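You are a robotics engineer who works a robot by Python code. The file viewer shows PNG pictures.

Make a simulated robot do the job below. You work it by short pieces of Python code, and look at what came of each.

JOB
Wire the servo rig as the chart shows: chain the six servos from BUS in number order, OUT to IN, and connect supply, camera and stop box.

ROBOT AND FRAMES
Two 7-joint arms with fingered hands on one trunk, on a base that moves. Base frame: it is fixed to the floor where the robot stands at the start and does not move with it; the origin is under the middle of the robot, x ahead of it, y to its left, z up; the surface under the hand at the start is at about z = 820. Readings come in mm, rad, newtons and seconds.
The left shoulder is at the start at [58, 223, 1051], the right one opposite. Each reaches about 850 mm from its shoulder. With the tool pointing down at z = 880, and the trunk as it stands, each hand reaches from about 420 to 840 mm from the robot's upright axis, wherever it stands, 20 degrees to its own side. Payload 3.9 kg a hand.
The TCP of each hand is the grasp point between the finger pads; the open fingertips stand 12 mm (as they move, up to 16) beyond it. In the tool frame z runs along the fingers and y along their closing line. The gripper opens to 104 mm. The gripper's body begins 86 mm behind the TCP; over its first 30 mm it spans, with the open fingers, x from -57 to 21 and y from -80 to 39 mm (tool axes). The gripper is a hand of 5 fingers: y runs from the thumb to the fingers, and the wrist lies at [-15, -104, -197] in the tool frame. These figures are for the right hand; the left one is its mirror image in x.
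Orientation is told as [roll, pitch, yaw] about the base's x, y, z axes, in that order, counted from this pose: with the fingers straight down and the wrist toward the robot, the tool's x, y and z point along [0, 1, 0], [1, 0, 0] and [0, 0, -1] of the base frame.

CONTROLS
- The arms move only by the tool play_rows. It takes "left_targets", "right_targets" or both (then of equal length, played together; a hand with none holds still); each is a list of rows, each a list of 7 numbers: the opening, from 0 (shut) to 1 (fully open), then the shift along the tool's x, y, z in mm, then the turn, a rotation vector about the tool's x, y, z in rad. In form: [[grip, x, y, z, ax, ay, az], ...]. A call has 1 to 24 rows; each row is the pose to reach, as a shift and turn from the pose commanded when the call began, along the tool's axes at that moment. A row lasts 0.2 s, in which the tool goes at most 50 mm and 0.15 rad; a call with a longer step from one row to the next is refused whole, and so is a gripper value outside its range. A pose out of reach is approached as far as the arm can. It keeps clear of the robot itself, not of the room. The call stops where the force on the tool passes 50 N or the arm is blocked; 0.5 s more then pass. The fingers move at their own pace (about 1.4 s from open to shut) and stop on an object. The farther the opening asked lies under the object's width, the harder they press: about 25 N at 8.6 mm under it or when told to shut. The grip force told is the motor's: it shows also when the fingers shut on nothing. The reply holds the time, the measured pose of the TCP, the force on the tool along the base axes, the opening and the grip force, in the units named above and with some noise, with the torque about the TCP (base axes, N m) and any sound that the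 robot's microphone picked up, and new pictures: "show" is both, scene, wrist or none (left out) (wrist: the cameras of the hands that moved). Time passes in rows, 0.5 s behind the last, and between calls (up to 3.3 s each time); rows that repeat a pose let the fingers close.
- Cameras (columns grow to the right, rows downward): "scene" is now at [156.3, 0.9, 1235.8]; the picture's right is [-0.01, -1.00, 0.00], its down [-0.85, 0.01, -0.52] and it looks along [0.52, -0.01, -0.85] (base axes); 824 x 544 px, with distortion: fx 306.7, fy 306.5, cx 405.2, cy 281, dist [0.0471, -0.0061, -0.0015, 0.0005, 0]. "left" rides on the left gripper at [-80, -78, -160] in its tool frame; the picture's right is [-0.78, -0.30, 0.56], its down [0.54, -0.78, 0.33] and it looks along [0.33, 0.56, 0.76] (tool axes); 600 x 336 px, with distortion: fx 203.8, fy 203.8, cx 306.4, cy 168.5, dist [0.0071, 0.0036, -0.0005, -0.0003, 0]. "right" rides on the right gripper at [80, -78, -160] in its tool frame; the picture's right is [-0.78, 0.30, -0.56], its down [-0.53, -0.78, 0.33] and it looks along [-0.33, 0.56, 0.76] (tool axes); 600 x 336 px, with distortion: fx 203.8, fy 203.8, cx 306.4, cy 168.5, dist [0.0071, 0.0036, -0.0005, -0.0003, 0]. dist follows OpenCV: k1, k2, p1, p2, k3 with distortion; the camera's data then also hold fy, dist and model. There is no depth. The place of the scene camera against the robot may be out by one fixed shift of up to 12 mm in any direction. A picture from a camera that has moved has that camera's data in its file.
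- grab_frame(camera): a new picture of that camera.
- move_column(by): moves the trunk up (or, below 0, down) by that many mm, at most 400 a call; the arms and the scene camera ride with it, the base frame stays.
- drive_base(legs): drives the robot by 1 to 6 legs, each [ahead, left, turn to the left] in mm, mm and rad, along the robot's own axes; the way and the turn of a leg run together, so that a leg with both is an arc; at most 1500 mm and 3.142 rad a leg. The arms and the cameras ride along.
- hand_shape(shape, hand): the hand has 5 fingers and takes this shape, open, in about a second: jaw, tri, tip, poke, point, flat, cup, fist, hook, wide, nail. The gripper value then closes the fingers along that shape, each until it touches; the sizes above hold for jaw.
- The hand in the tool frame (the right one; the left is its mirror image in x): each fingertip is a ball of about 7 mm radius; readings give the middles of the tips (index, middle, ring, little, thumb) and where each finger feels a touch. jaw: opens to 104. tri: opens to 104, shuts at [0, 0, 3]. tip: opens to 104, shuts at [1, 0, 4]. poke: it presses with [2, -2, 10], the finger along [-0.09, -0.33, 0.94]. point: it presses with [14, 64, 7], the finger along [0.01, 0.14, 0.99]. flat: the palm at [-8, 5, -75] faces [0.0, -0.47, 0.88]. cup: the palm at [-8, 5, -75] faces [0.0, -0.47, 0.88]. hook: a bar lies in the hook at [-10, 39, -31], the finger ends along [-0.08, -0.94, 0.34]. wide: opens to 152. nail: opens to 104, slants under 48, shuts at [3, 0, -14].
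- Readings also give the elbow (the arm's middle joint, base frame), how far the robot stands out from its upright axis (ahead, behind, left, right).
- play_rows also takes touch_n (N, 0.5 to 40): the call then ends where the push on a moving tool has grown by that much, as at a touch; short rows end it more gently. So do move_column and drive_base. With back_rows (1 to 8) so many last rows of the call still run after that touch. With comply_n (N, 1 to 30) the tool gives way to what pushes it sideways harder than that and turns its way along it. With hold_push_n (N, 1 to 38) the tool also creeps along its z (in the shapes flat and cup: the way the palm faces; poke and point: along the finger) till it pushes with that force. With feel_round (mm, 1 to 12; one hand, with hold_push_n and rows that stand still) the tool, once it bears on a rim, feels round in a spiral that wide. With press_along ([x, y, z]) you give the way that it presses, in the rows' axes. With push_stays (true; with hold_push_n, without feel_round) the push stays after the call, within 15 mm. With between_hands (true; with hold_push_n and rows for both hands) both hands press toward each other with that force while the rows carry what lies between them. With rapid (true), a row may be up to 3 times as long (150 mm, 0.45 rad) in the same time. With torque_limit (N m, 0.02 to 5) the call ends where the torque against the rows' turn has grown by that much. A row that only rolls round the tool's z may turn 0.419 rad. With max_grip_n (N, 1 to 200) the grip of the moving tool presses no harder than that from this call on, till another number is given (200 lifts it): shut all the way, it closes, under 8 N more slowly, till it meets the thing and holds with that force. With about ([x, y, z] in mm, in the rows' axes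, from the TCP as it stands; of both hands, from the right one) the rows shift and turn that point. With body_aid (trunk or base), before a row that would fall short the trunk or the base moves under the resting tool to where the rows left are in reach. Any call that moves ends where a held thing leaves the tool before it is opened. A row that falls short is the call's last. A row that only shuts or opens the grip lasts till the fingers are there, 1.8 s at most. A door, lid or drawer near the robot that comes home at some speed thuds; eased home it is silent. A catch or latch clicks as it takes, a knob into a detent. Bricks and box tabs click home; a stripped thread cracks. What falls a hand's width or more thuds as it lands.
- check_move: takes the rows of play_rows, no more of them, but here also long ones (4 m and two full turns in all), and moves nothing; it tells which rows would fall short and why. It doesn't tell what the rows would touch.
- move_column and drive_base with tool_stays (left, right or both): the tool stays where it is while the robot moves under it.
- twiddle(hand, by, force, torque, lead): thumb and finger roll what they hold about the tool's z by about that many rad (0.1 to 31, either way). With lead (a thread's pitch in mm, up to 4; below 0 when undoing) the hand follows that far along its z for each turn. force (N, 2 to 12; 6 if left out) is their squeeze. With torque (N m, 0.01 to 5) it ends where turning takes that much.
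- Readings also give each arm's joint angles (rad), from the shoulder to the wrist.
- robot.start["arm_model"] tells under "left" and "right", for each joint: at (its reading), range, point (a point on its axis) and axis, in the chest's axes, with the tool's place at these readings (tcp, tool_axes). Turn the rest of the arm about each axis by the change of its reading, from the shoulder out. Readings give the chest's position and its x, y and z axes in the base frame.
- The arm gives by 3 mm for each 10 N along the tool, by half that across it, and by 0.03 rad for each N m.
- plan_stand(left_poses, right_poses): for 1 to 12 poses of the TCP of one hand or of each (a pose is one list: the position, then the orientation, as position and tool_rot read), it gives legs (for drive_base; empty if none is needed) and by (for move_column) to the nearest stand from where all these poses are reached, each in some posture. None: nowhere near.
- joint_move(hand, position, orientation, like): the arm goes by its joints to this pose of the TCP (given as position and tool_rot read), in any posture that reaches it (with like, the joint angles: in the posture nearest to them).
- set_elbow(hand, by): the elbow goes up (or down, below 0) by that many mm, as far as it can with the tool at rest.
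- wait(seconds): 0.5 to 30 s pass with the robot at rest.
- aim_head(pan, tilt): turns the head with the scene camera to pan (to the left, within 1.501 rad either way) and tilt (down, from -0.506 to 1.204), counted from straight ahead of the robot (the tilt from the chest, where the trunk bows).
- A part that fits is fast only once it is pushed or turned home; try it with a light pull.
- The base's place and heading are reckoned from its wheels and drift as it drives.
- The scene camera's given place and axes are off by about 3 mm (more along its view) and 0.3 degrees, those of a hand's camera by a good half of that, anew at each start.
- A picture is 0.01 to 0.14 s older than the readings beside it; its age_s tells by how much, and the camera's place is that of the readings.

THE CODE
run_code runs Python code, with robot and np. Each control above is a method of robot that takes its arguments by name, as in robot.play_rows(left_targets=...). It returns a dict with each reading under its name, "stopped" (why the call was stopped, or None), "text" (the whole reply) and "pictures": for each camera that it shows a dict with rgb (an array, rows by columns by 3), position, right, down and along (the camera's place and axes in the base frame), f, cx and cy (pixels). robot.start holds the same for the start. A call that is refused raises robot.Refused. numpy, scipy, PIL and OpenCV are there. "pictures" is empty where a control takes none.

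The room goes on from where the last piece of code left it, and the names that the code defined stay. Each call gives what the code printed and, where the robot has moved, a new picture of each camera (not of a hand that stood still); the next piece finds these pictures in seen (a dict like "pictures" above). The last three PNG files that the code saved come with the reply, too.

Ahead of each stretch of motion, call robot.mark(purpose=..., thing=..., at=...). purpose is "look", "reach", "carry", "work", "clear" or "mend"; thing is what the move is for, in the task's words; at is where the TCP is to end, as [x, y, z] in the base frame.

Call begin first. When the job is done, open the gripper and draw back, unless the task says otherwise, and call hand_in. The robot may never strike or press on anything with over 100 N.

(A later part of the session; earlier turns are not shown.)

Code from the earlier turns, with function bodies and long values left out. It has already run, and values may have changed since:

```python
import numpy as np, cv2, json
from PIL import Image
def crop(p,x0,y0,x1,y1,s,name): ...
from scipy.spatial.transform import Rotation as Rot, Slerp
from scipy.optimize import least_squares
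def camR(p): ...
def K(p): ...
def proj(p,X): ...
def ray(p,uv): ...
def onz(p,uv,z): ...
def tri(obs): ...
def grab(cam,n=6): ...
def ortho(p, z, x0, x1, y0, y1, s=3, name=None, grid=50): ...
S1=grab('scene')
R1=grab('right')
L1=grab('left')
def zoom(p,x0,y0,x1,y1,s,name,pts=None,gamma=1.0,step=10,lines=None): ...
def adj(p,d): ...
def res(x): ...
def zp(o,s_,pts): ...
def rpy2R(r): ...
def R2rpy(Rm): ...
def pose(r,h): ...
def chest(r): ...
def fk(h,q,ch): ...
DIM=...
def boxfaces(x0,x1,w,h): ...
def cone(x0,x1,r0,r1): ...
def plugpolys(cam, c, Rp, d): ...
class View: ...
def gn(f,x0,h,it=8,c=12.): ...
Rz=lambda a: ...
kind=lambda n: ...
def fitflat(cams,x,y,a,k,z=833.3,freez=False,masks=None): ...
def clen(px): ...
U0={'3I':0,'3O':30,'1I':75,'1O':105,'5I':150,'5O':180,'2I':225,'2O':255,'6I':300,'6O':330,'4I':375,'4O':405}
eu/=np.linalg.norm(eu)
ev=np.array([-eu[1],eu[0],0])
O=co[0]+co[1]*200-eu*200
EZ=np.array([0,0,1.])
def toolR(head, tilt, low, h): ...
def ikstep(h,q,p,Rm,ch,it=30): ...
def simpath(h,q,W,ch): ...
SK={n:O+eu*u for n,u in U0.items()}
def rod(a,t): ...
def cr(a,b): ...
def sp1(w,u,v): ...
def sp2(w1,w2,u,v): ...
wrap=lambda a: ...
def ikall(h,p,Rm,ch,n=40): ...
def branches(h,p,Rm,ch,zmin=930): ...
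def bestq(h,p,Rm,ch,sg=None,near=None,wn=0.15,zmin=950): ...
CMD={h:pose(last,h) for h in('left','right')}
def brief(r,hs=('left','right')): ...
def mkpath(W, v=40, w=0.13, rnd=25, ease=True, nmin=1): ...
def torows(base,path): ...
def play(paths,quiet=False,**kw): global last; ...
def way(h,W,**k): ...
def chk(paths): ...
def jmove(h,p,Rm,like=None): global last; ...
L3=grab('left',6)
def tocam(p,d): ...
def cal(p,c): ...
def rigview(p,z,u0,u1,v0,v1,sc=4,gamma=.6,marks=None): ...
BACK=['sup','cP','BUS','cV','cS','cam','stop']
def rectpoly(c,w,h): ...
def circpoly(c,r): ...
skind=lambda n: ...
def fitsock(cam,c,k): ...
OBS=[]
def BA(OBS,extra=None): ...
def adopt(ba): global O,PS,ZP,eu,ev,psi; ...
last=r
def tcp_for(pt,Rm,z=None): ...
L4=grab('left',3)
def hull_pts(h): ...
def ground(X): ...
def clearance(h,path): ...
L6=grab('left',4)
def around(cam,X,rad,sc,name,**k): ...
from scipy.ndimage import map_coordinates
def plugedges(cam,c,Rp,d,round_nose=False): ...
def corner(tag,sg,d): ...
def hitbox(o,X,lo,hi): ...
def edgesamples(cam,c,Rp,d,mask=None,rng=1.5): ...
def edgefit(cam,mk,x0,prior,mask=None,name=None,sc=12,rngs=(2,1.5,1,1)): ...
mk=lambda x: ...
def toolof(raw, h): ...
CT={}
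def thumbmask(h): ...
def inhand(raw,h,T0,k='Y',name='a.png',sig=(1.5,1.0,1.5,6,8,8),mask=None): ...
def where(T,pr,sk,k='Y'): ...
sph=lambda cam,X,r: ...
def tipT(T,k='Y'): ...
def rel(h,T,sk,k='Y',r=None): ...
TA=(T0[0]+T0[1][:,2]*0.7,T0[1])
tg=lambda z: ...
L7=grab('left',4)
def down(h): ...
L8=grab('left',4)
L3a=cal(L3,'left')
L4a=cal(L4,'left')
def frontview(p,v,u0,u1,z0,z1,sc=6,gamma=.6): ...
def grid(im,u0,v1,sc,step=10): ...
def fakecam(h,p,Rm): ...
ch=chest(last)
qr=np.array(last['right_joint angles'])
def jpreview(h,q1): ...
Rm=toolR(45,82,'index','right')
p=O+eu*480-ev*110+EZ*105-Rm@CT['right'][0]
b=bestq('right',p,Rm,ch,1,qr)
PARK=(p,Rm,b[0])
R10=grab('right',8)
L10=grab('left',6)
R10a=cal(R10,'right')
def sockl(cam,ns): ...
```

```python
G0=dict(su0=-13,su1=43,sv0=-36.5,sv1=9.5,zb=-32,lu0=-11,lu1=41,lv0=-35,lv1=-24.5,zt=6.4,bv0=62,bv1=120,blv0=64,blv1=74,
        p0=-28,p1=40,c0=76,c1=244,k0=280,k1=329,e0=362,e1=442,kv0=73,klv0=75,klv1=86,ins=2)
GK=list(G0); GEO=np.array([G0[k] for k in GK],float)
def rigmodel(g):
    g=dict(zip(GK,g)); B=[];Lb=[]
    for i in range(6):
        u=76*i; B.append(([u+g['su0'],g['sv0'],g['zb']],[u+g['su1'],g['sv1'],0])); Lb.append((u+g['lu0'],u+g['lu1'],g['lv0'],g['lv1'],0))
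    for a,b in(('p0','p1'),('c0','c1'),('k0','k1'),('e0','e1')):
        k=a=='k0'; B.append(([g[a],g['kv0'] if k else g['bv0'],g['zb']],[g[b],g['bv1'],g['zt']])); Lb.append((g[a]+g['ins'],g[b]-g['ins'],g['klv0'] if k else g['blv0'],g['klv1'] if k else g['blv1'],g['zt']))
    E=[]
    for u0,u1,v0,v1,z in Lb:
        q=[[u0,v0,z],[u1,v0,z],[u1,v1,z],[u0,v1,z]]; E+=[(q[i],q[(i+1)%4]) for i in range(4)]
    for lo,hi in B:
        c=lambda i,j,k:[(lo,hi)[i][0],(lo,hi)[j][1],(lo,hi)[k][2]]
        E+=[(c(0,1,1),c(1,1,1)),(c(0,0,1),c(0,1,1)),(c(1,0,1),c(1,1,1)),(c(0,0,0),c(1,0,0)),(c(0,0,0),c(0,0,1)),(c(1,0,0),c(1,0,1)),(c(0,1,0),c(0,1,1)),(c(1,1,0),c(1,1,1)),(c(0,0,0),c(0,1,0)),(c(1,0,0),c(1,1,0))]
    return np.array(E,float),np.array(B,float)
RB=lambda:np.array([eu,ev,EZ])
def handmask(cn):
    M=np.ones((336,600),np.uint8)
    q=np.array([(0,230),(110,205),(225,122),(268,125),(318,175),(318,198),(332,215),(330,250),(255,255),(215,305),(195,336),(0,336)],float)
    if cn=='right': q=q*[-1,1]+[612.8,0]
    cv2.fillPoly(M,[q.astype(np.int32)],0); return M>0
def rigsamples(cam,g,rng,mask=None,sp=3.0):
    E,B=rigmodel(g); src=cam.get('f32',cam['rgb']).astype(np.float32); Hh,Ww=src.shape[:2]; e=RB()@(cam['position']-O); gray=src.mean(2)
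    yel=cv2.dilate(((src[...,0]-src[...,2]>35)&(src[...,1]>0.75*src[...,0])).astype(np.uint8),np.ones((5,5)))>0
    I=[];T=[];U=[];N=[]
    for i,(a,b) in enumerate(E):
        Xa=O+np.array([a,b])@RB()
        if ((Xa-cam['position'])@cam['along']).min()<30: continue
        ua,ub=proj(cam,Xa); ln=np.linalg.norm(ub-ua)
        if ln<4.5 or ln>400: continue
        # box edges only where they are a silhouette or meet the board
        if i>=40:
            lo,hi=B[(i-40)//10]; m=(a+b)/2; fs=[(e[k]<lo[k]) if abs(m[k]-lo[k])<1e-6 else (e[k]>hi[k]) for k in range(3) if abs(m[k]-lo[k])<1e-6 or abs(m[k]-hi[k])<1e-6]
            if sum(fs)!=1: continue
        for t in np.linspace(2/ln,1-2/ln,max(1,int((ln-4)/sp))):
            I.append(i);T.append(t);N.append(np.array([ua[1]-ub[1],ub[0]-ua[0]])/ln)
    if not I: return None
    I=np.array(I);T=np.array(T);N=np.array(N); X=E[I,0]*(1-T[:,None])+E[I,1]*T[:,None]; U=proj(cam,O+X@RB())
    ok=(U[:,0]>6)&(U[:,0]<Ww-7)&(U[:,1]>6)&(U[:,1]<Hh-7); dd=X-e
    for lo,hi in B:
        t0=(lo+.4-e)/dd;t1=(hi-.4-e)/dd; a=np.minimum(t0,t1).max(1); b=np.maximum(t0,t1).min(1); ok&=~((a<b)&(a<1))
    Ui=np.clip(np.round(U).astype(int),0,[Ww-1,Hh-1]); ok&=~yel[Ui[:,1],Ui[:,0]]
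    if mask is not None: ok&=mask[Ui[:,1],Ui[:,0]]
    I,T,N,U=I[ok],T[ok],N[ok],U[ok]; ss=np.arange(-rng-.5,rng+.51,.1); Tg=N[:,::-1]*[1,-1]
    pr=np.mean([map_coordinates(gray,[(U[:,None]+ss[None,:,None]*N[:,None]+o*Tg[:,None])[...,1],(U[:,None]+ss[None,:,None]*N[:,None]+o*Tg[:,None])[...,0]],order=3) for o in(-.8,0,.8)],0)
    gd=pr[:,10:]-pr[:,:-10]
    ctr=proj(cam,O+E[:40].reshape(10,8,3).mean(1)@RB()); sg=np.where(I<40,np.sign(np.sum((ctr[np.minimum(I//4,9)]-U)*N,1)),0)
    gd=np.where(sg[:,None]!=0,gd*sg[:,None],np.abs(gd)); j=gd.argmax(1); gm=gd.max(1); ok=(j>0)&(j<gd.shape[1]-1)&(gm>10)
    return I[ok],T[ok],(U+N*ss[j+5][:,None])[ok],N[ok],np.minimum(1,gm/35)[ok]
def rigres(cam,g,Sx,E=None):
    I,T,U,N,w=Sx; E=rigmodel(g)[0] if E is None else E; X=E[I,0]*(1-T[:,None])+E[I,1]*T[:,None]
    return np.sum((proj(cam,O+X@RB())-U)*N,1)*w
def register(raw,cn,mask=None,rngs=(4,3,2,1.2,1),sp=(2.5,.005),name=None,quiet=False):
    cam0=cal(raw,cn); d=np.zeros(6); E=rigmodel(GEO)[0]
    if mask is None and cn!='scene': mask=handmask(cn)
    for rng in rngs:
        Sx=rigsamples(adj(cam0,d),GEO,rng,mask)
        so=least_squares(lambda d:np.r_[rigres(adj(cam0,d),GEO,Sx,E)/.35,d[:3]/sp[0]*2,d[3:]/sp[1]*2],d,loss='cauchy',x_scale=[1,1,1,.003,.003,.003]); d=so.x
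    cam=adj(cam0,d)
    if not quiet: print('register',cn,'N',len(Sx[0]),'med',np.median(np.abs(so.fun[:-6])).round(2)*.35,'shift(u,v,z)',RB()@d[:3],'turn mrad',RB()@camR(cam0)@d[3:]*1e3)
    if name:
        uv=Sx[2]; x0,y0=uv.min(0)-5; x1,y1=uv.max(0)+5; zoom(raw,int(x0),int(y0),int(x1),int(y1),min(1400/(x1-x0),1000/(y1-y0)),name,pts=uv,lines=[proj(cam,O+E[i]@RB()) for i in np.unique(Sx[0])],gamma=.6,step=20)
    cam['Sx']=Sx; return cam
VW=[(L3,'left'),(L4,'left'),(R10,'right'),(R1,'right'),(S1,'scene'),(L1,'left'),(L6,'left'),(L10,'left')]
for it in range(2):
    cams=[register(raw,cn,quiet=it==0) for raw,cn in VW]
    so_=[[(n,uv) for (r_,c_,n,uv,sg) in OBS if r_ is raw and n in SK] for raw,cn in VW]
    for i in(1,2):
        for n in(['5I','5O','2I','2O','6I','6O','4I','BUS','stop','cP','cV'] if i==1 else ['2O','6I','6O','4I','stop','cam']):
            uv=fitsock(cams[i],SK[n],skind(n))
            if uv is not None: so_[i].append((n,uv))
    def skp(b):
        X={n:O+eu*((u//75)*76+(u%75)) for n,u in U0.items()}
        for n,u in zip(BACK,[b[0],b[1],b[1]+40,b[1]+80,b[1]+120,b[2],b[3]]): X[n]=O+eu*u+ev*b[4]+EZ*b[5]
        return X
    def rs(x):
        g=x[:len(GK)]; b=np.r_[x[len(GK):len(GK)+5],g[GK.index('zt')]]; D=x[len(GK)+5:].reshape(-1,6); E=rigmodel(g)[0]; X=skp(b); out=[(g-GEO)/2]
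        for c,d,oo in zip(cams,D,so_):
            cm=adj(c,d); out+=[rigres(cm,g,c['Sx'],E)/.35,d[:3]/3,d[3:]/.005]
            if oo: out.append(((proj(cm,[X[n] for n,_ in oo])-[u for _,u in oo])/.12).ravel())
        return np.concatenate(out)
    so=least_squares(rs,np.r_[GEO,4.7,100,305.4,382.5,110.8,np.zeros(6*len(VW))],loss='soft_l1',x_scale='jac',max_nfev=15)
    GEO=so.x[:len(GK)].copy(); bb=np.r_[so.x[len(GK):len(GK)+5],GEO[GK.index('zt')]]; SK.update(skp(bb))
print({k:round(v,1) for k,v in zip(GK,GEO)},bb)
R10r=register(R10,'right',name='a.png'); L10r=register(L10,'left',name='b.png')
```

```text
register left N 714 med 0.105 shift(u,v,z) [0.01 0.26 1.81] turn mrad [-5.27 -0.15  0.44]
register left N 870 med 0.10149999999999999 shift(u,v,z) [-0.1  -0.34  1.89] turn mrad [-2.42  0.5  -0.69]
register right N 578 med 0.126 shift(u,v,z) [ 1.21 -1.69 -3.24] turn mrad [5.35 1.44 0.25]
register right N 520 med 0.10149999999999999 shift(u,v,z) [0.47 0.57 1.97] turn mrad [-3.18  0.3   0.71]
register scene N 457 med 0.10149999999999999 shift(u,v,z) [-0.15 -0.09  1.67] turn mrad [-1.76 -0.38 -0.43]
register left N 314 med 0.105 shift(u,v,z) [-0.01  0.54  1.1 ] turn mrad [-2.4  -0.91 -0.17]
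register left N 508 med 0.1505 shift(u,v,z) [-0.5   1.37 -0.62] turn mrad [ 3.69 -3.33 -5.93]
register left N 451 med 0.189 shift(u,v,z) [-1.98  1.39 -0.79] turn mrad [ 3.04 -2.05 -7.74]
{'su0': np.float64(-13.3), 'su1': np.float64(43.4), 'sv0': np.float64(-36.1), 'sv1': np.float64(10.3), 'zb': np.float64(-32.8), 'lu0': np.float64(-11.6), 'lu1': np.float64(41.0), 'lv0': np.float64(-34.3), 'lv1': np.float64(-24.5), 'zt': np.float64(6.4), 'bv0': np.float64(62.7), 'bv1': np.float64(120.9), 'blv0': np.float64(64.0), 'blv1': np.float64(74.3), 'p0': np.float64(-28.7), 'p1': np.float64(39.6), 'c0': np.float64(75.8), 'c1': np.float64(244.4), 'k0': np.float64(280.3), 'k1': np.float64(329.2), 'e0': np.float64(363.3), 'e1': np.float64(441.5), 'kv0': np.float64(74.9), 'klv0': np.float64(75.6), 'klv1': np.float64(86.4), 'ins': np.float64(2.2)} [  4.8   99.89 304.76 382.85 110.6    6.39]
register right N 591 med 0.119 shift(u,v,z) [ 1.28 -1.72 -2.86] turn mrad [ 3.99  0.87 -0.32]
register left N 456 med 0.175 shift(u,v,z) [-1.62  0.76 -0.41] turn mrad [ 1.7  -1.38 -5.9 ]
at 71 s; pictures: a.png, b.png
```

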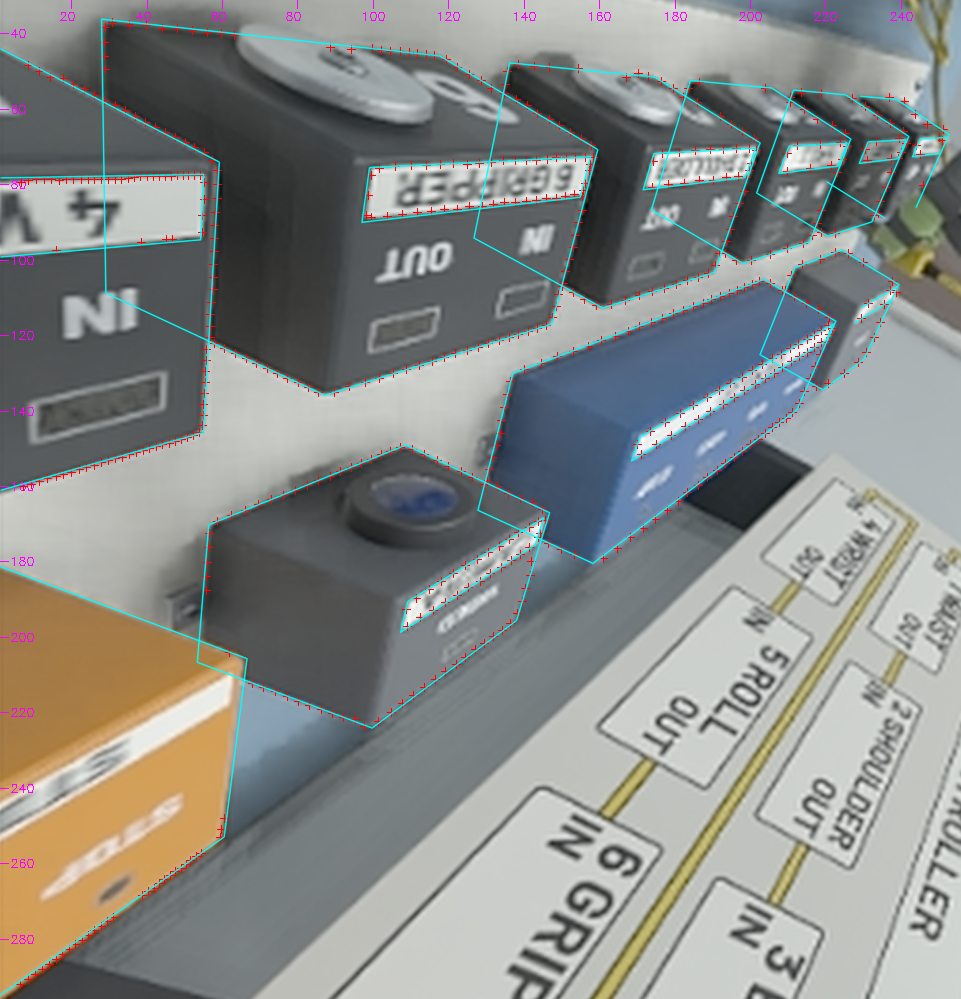

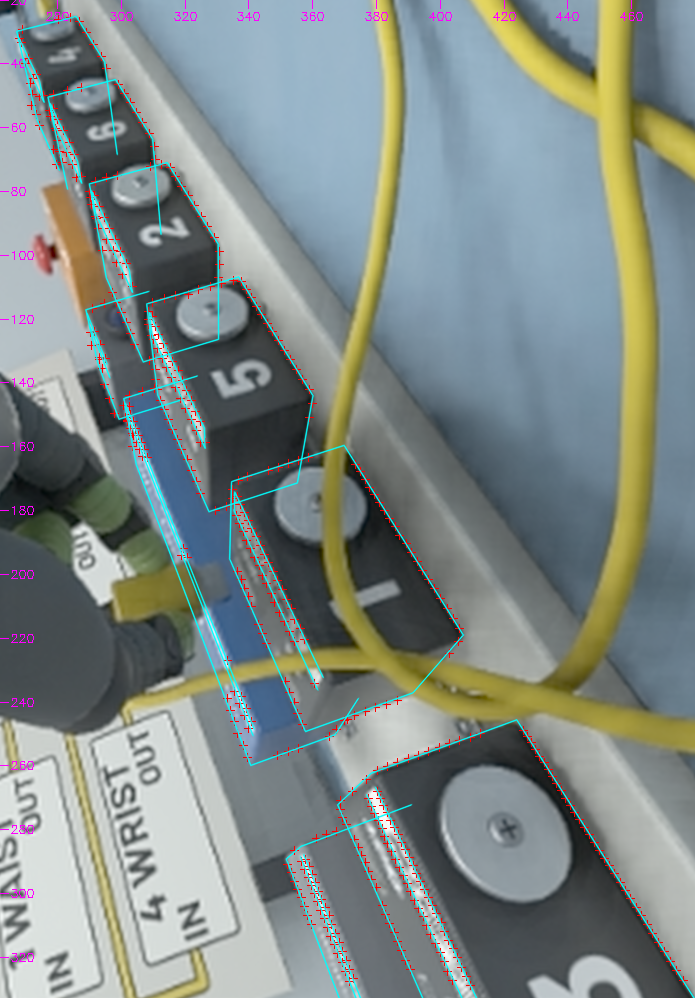

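```python
def multifit(cams,masks,c0,Rp0,k='Y',sig=(2,2,2,6,8,8),names=('a.png','b.png'),rngs=(2,1.5,1,1),extra=None):
    d=DIM[k]; sg=np.r_[sig[:3],np.radians(sig[3:])]
    mk=lambda x:(c0+Rp0@x[:3],Rp0@Rot.from_rotvec(x[3:]).as_matrix(),d); x=np.zeros(6)
    for rng in rngs:
        SS=[edgesamples(cm,*mk(x),m,rng) for cm,m in zip(cams,masks)]
        def f(x):
            c,Rp,_=mk(x); out=[x/sg]
            for cm,Sx in zip(cams,SS):
                if not Sx: continue
                X=np.array([corner(k_[0],k_[1],d)*(1-t)+corner(k_[0],k_[2],d)*t for k_,t,*_ in Sx]); uv=proj(cm,c+X@Rp.T)
                out.append(np.sum((uv-[q[2] for q in Sx])*[q[3] for q in Sx],1)*[q[4] for q in Sx]/0.35)
            if extra: out.append(extra(c,Rp))
            return np.concatenate(out)
        so=least_squares(f,x,loss='soft_l1'); x=so.x
    c,Rp,_=mk(x); sd=np.sqrt(np.diag(np.linalg.pinv(so.jac.T@so.jac))); print('shift',x[:3],sd[:3],'turn',np.degrees(x[3:]),np.degrees(sd[3:]),[len(s_) for s_ in SS])
    for cm,Sx,nm in zip(cams,SS,names): showplug(cm,c,Rp,k,nm,[q[2] for q in Sx])
    return c,Rp
def showplug(cm,c,Rp,k,nm,pts=None):
    d=DIM[k]; Ls=[proj(cm,c+np.array([corner(e[0],e[1],d),corner(e[0],e[2],d)])@Rp.T) for e in plugedges(cm,c,Rp,d)]+[proj(cm,[c-Rp[:,0]*12.5,c-Rp[:,0]*20])]
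    near=sorted(SK,key=lambda n:np.linalg.norm(SK[n]-c))[:1]; rad=int(5500/np.linalg.norm(cm['position']-c))+3
    around(cm,c+Rp[:,0]*6,rad,int(400/rad),nm,lines=Ls+sockl(cm,near),pts=pts,gamma=.55)
def report(c,Rp,sk,k='Y'):
    B=RB(); tip=c+Rp[:,0]*(DIM[k]['L']/2+DIM[k]['nl']); print('tip rel socket (u,v,z)',B@(tip-sk),'axis',(B@Rp[:,0]).round(3),'width dir',(B@Rp[:,1]).round(3)); return tip
pt,Rt=toolof(L10,'left'); c0=pt+Rt@TA[0]+EZ*1.5-eu*1; Rp0=Rt@TA[1]; Rp0=Rot.from_rotvec(ev*np.radians(7)).as_matrix()@Rp0
mR=np.ones((336,600),np.uint8); cv2.fillPoly(mR,[np.array([(232,93),(236,89),(244,80),(252,88),(250,96),(243,97),(238,100),(234,98)])],0); mR=mR>0
mL=thumbmask('left')|False
c,Rp=multifit([L10r,R10r],[mL,mR],c0,Rp0); report(c,Rp,SK['1O']);
```

```text
shift [-0.05  1.19 -1.7 ] [0.13 0.17 0.22] turn [-5.84 -4.07  1.6 ] [1.36 1.08 0.7 ] [43, 20]
tip rel socket (u,v,z) [ 1.86 -0.52  5.97] axis [-0.09 -0.07 -0.99] width dir [ 0.99  0.11 -0.1 ]
at 71 s; pictures: a.png, b.png
```

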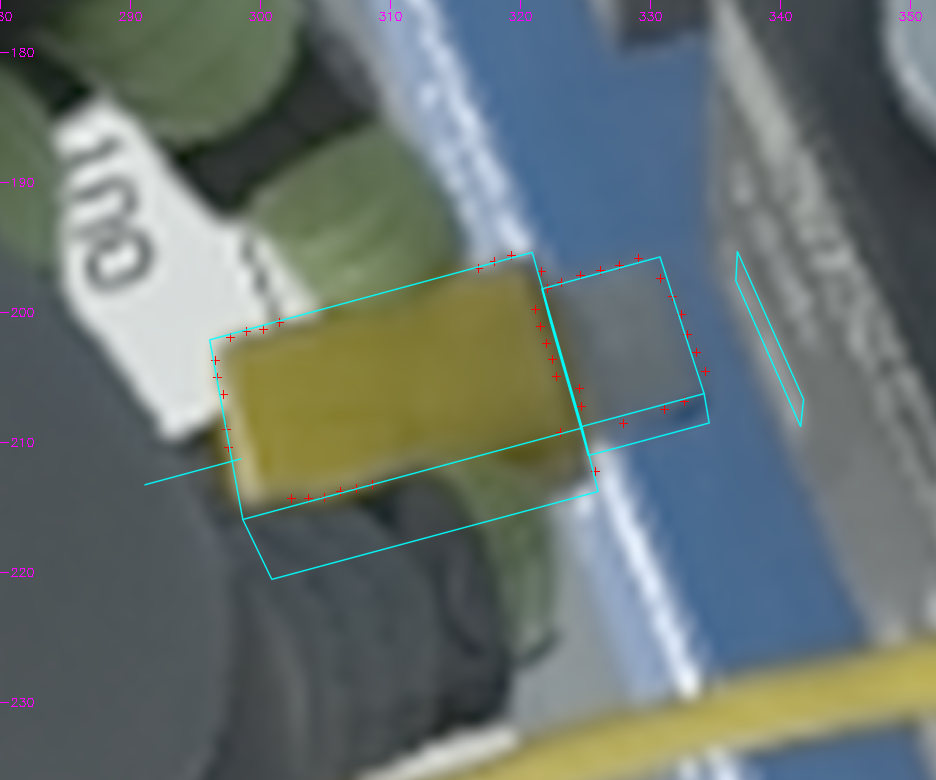

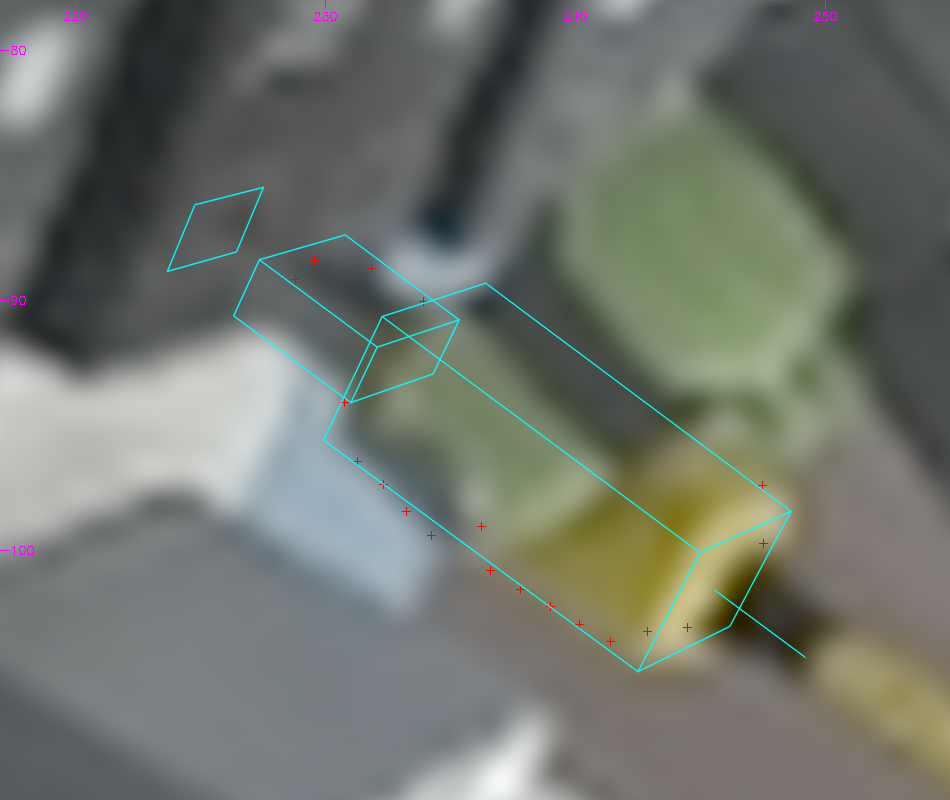

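```python
def sockR(Rp,lean=(0,0)):
    x=-EZ; y=eu*np.sign(Rp[:,1]@eu); return np.array([x,y,np.cross(x,y)]).T
def align(h,c,Rp,sk,z,k='Y',gain=(1,1,1),off=(0,0)):
    # commanded pose that puts the nose tip z above the socket, plug upright
    rv=RB()@Rot.from_matrix(sockR(Rp)@Rp.T).as_rotvec()*np.array(gain); D=Rot.from_rotvec(rv@RB()).as_matrix()
    tip=c+Rp[:,0]*(DIM[k]['L']/2+DIM[k]['nl']); print('turn',np.degrees(rv))
    return sk+EZ*z+eu*off[0]+ev*off[1]+D@(CMD[h][0]-tip), D@CMD[h][1]
robot.mark(purpose="work", thing="yellow lead plug into servo 1 OUT", at=list(map(float,SK['1O']+EZ*14)))
p1,R1_=align('left',c,Rp,SK['1O'],3.0,gain=(1,1,.6))
pt,Rt=toolof(L10,'left'); TB=(Rt.T@(c-pt),Rt.T@Rp)
r=play({'left':way('left',[(p1,R1_)],v=3,w=0.04,nmin=3)})
def look2(T,sk,k='Y'):
    global La,Ra,Lr,Rr_
    Lr=grab('left',6);Rr_=grab('right',8); La=register(Lr,'left');Ra=register(Rr_,'right')
    pt,Rt=toolof(Lr,'left'); c0,Rp0=pt+Rt@T[0],Rt@T[1]; report(c0,Rp0,sk,k)
    # hide the index finger in the side view
    m=np.ones((336,600),np.uint8)
    for X,rr in(([0,12.5,4],7.5),([0,19,-8],8),([0,25,-20],8)):
        q=pt+Rt@np.array(X); u=proj(Ra,q)[0]; cv2.circle(m,(int(round(u[0])),int(round(u[1]))),int(round(rr*230/np.linalg.norm(q-Ra['position']))),0,-1)
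    c,Rp=multifit([La,Ra],[thumbmask('left'),m>0],c0,Rp0,k,sig=(1.5,1.5,1.5,4,4,4)); report(c,Rp,sk,k); return c,Rp
c,Rp=look2(TB,SK['1O'])
```

```text
turn [ 3.57 -5.51 -3.77]
t 72.8 stopped None
  left [607.6 225.4 889.1] dcmd [ 0.41 -1.4  -2.46] drot [ 0.11  0.06 -0.34] F [0.2, 0.4, -0.7] T [-0.04, -0.02, -0.02] w 9.5 gf 11.1 q [ 1.93  1.14 -2.    2.    0.1  -0.29  0.3 ] 
    tips [-1.1, 13.1, 4.1] [2.0, -11.0, 3.1]
   left_touch [[1.0, 9.0, 4.1], None, None, None, [1.5, -6.4, 3.2]]
   left joints allow a turn about the tool's z of [0.349, -4.363]
register left N 393 med 0.189 shift(u,v,z) [-1.26  1.07 -0.71] turn mrad [ 4.15 -2.9  -8.32]
register right N 595 med 0.13299999999999998 shift(u,v,z) [ 1.15 -1.72 -2.85] turn mrad [ 4.04  0.84 -0.39]
tip rel socket (u,v,z) [-0.89  0.84  2.76] axis [-0. -0. -1.] width dir [ 1.    0.04 -0.  ]
shift [-0.28 -0.33  1.74] [0.13 0.21 0.27] turn [-1.16  3.76  2.42] [1.19 1.21 0.9 ] [37, 22]
tip rel socket (u,v,z) [-0.31  0.55  3.11] axis [ 0.04  0.06 -1.  ] width dir [1.   0.06 0.04]
at 76 s; pictures: scene, left, a.png, b.png
```

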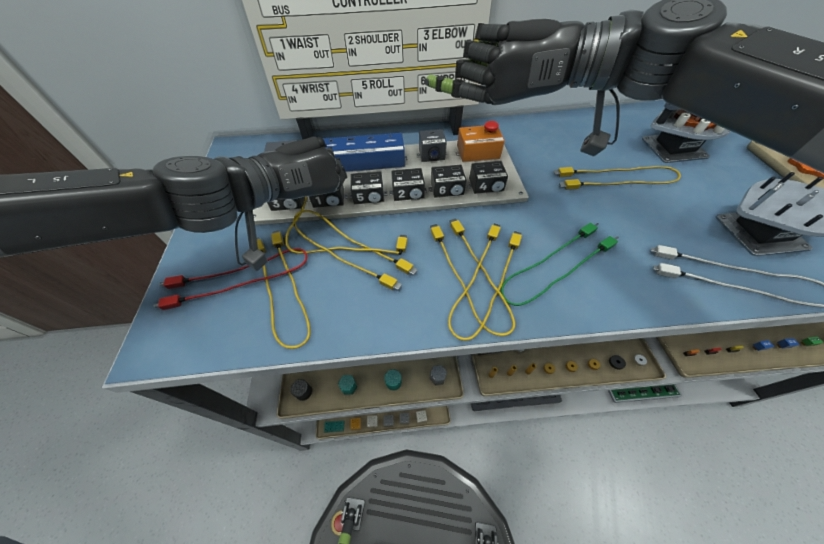

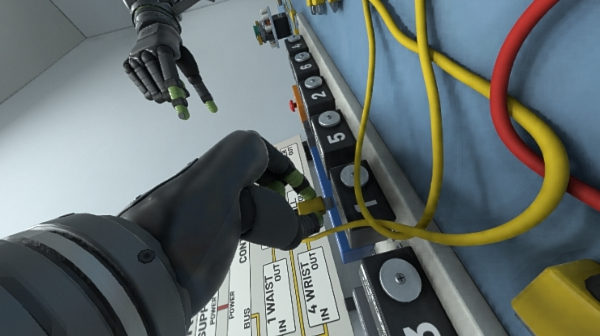

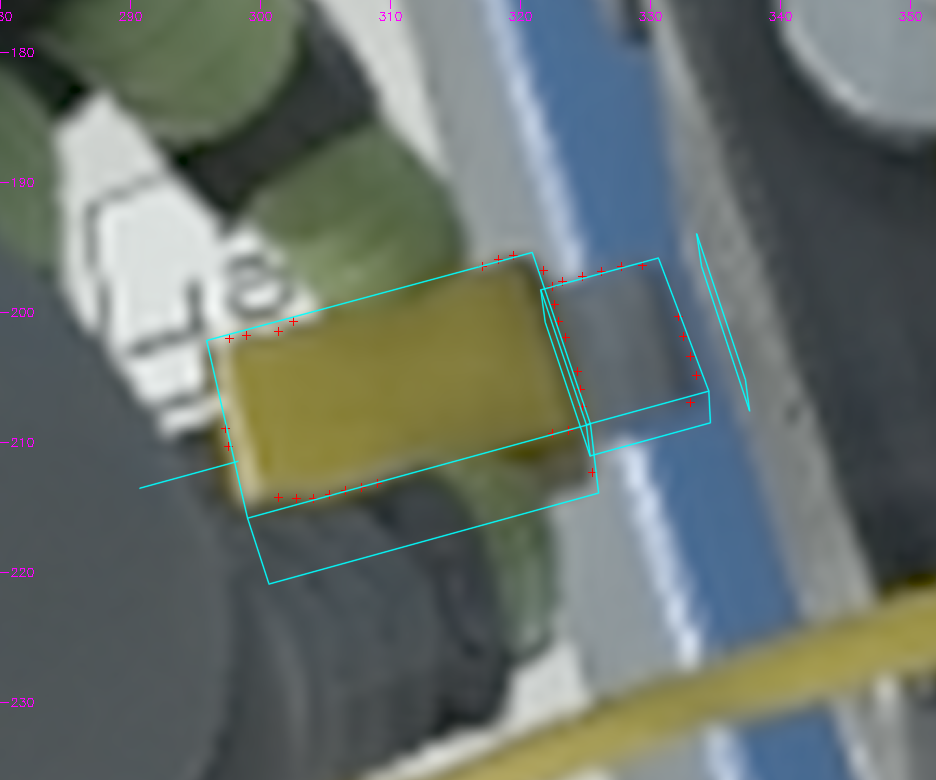

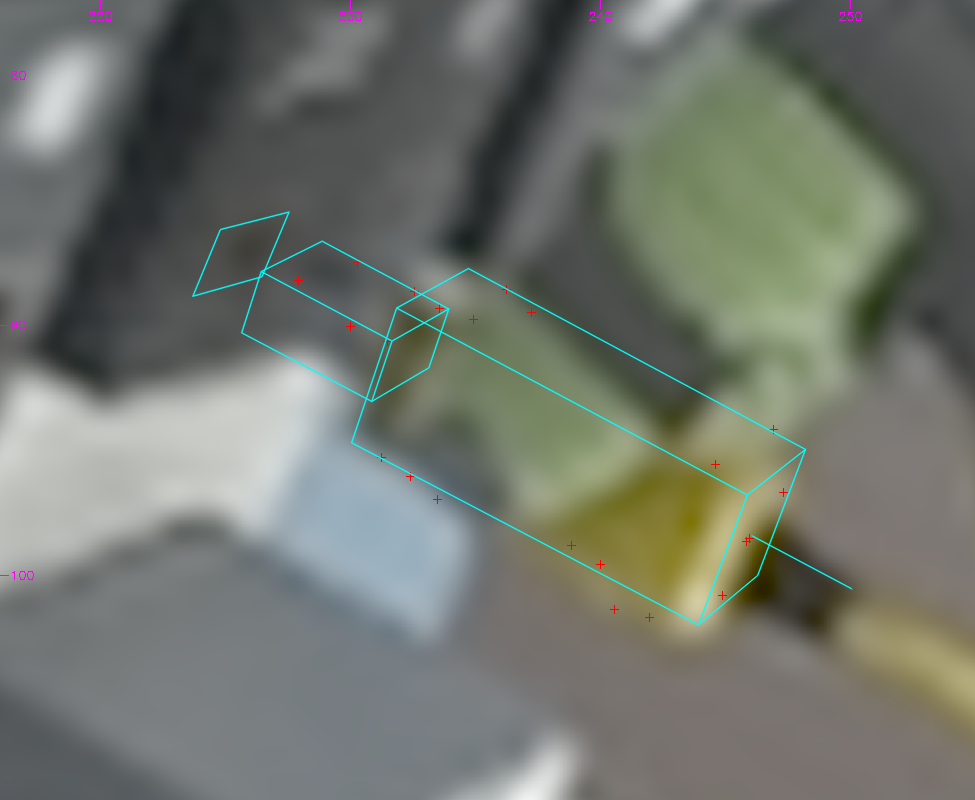

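```python
h='left'; sk=SK['1O']
p0=CMD[h][0]+eu*0.5-ev*0.4
r=play({h:way(h,[(p0-EZ*0.8,),(p0-EZ*14,)],v=1.0,ease=False,rnd=0)},touch_n=2.5); print(rel(h,TB,sk))
L11=grab('left',4); zoom(L11,285,170,365,245,12,'a.png',gamma=.5);
```

```text
t 80.2 stopped stopped in row 7 (left hand): the force on the tool changed by as much as was asked; the commanded pose now lies on the row's line, as far along as the tool got
  left [605.7 224.9 885.9] dcmd [0. 0. 0.] drot [0. 0. 0.] F [0.7, -1.4, 1.5] T [-0.03, -0.03, 0.01] w 8.4 gf 17.2 q [ 1.9   1.14 -1.99  2.    0.08 -0.29  0.31] 
    tips [-2.8, 13.6, 4.6] [2.9, -11.1, 3.1]
   left_touch [[-2.5, 8.8, 3.8], None, None, None, [1.9, -6.1, 2.2]]
   left joints allow a turn about the tool's z of [0.349, -4.363]
   stopped in row 7 (left hand) the force on the tool changed by as much as was asked; the commanded pose now lies on the row's line, as far along as the tool got
[-0.55 -1.98 -1.25]
at 81 s; pictures: scene, left, a.png
```

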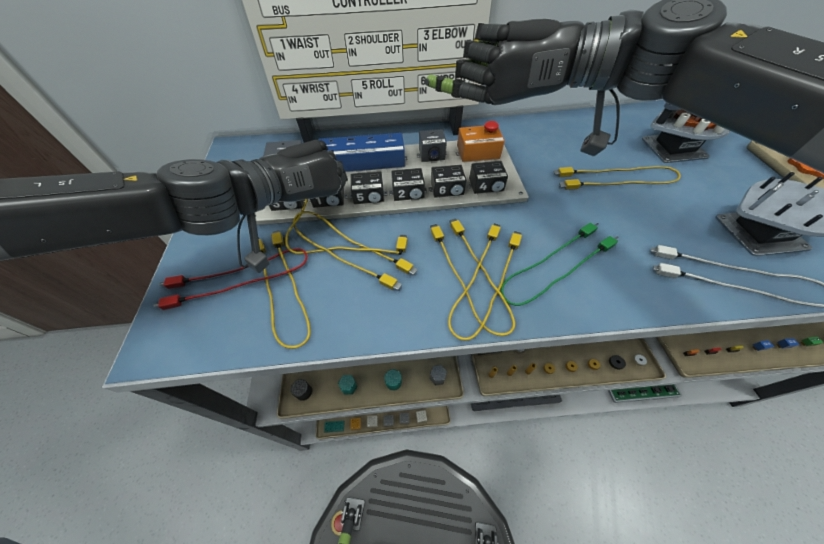

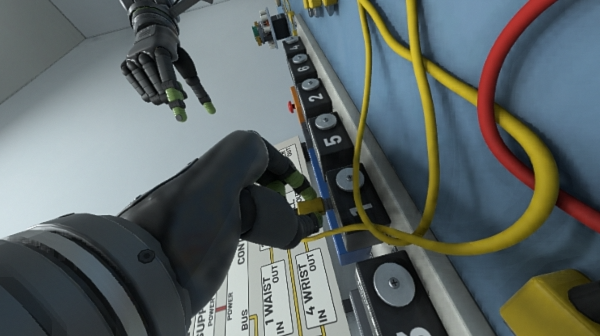

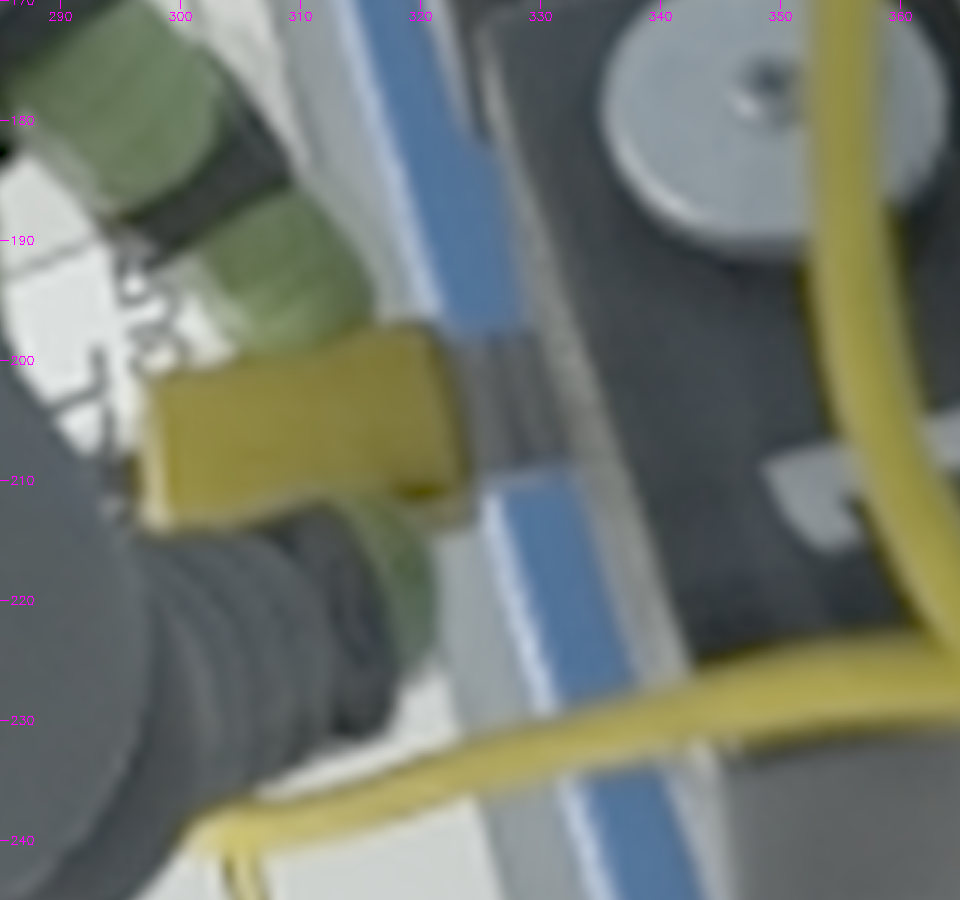

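```python
R11=grab('right',8); L11=grab('left',8)
L11r=register(L11,'left');R11r=register(R11,'right')
print(RB()@(toolof(L11,'left')[0]+toolof(L11,'left')[1]@tipT(TB)-sk))
ims=[]
for raw in(L7,L8,L11):
    cam=register(raw,'left'); E=rigmodel(GEO)[0]
    ims.append(zoom(raw,305,175,350,235,12,None,gamma=.55,lines=sockl(cam,['1O','1I'])+[proj(cam,O+E[i]@RB()) for i in(4,5,6,7,50,51,52)]))
Image.fromarray(np.hstack(ims)).save('a.png')
around(R11r,SK['1O']+EZ*10,20,22,'b.png',gamma=.55,lines=sockl(R11r,['1O','5I']));around(R11r,SK['1O']+EZ*10,20,22,'c.png',gamma=.55);
```

```text
register left N 376 med 0.16799999999999998 shift(u,v,z) [-2.21  1.59 -1.77] turn mrad [ 0.96 -1.69 -6.44]
register right N 589 med 0.1295 shift(u,v,z) [ 1.16 -1.7  -2.91] turn mrad [ 4.13  0.83 -0.35]
[ 1.69 -0.81  0.37]
register left N 427 med 0.16799999999999998 shift(u,v,z) [-1.11  0.99 -0.92] turn mrad [ 2.15 -1.58 -5.3 ]
register left N 338 med 0.1785 shift(u,v,z) [-1.36  2.23 -1.87] turn mrad [ 2.29 -1.64 -8.26]
register left N 376 med 0.16799999999999998 shift(u,v,z) [-2.21  1.59 -1.77] turn mrad [ 0.96 -1.69 -6.44]
at 87 s; pictures: a.png, b.png, c.png
```

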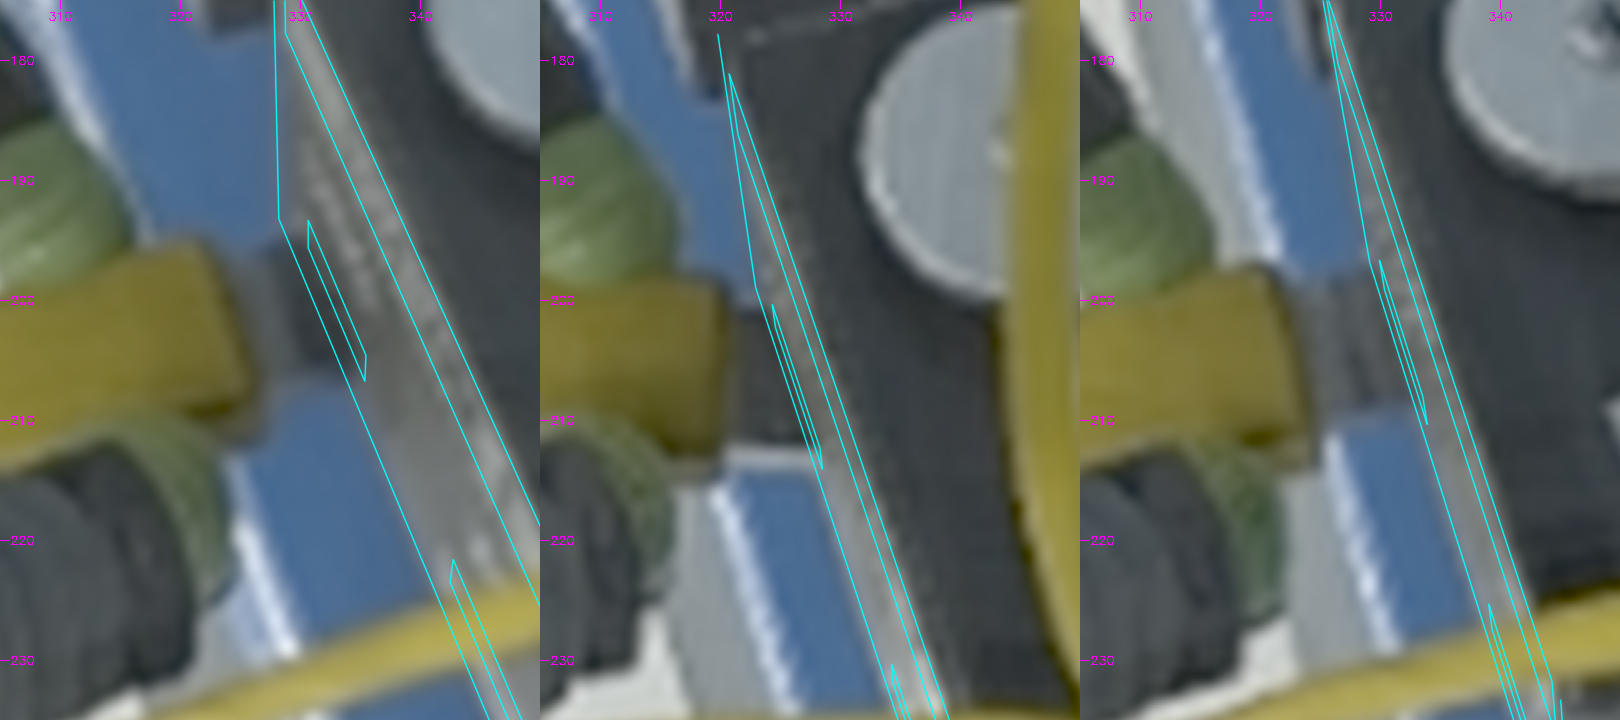

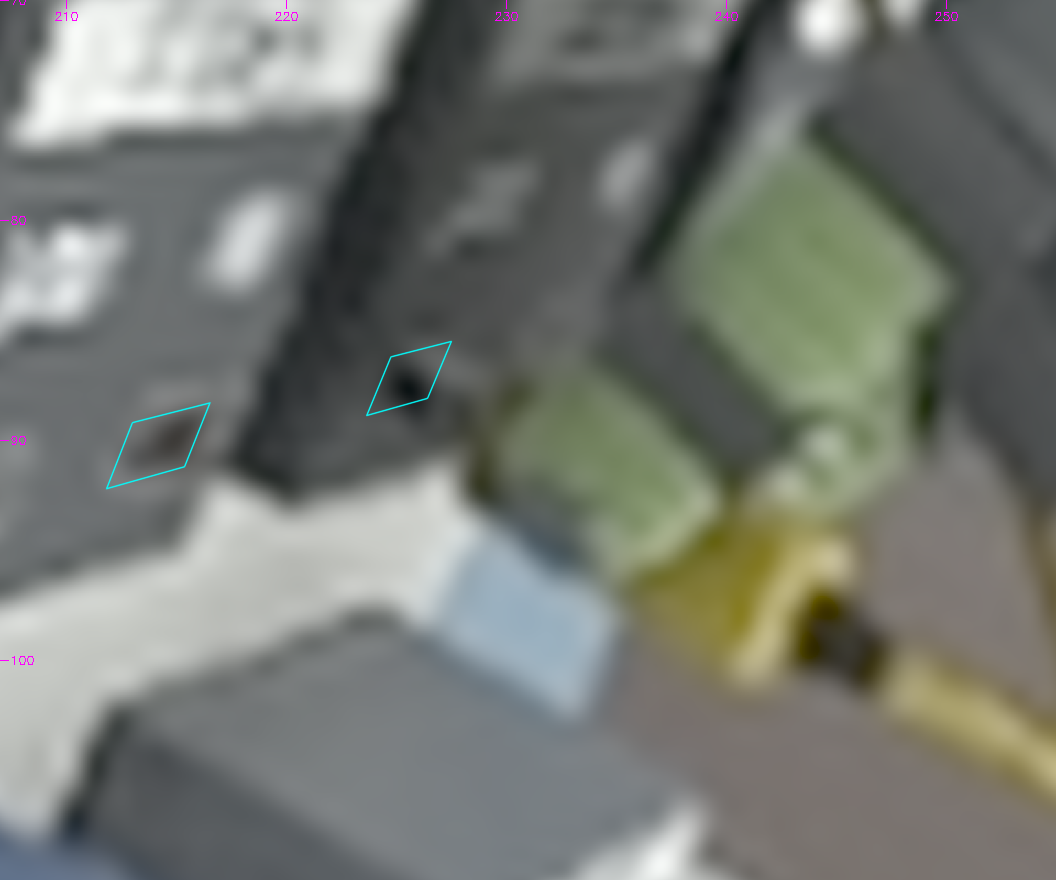

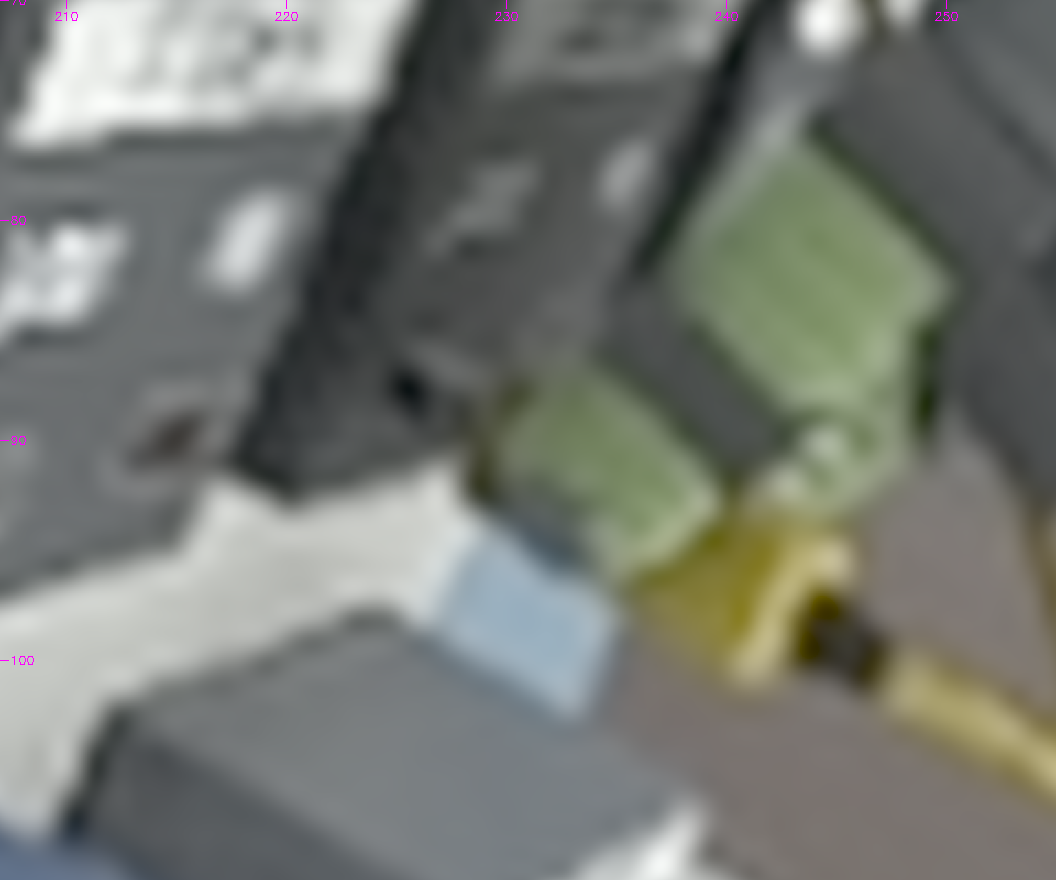

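```python
def plane_hit(cam,uv,u):
    d=ray(cam,uv)[0]; t=(u-(cam['position']-O)@eu)/(d@eu); return RB()@(cam['position']+d*t-sk)
print('boot',plane_hit(R11r,(245.0,99.1),108),'nose spot',plane_hit(R11r,(225.6,87.6),111),'cord',plane_hit(R11r,(248,101),108))
pt,Rt=toolof(L11,'left'); print('camera',L11['position'],'tcp',pt,'cmd',CMD['left'][0],last['left_position'])
for i in range(4): print(toolof(robot.grab_frame(camera='left')['pictures']['left'],'left')[0])
c0,Rp0=pt+Rt@TB[0],Rt@TB[1]
def tipcon(c,Rp): return np.array([((c+Rp[:,0]*-16-sk)@ev-plane_hit(R11r,(245.0,99.1),(c-Rp[:,0]*16-O)@eu)[1])/0.4])
m=np.zeros((336,600),bool)
c,Rp=multifit([L11r,R11r],[thumbmask('left'),m],c0-eu*1.5,Rp0,sig=(2,2,2,4,4,6),extra=tipcon); report(c,Rp,sk);
S11=grab('scene',3); zoom(S11,220,140,440,310,5,'c.png');
```

```text
boot [ 2.   -0.69 36.87] nose spot [ 5.   -0.81  1.69] cord [ 2.   -0.62 42.68]
camera [417.6 268.  879.4] tcp [607.38 223.   887.53] cmd [605.7 224.9 885.9] [605.7, 224.9, 885.9]
[607.38 223.   887.53]
[607.38 223.   887.53]
[607.38 223.   887.53]
[607.38 223.   887.53]
shift [0.  0.5 0.1] [0.09 0.32 0.48] turn [-0.47  0.55 -3.15] [1.38 0.97 0.74] [46, 0]
tip rel socket (u,v,z) [-0.51 -0.73  0.4 ] axis [-0.06  0.   -1.  ] width dir [ 1.    0.04 -0.06]
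at 92 s; pictures: a.png, b.png, c.png
```

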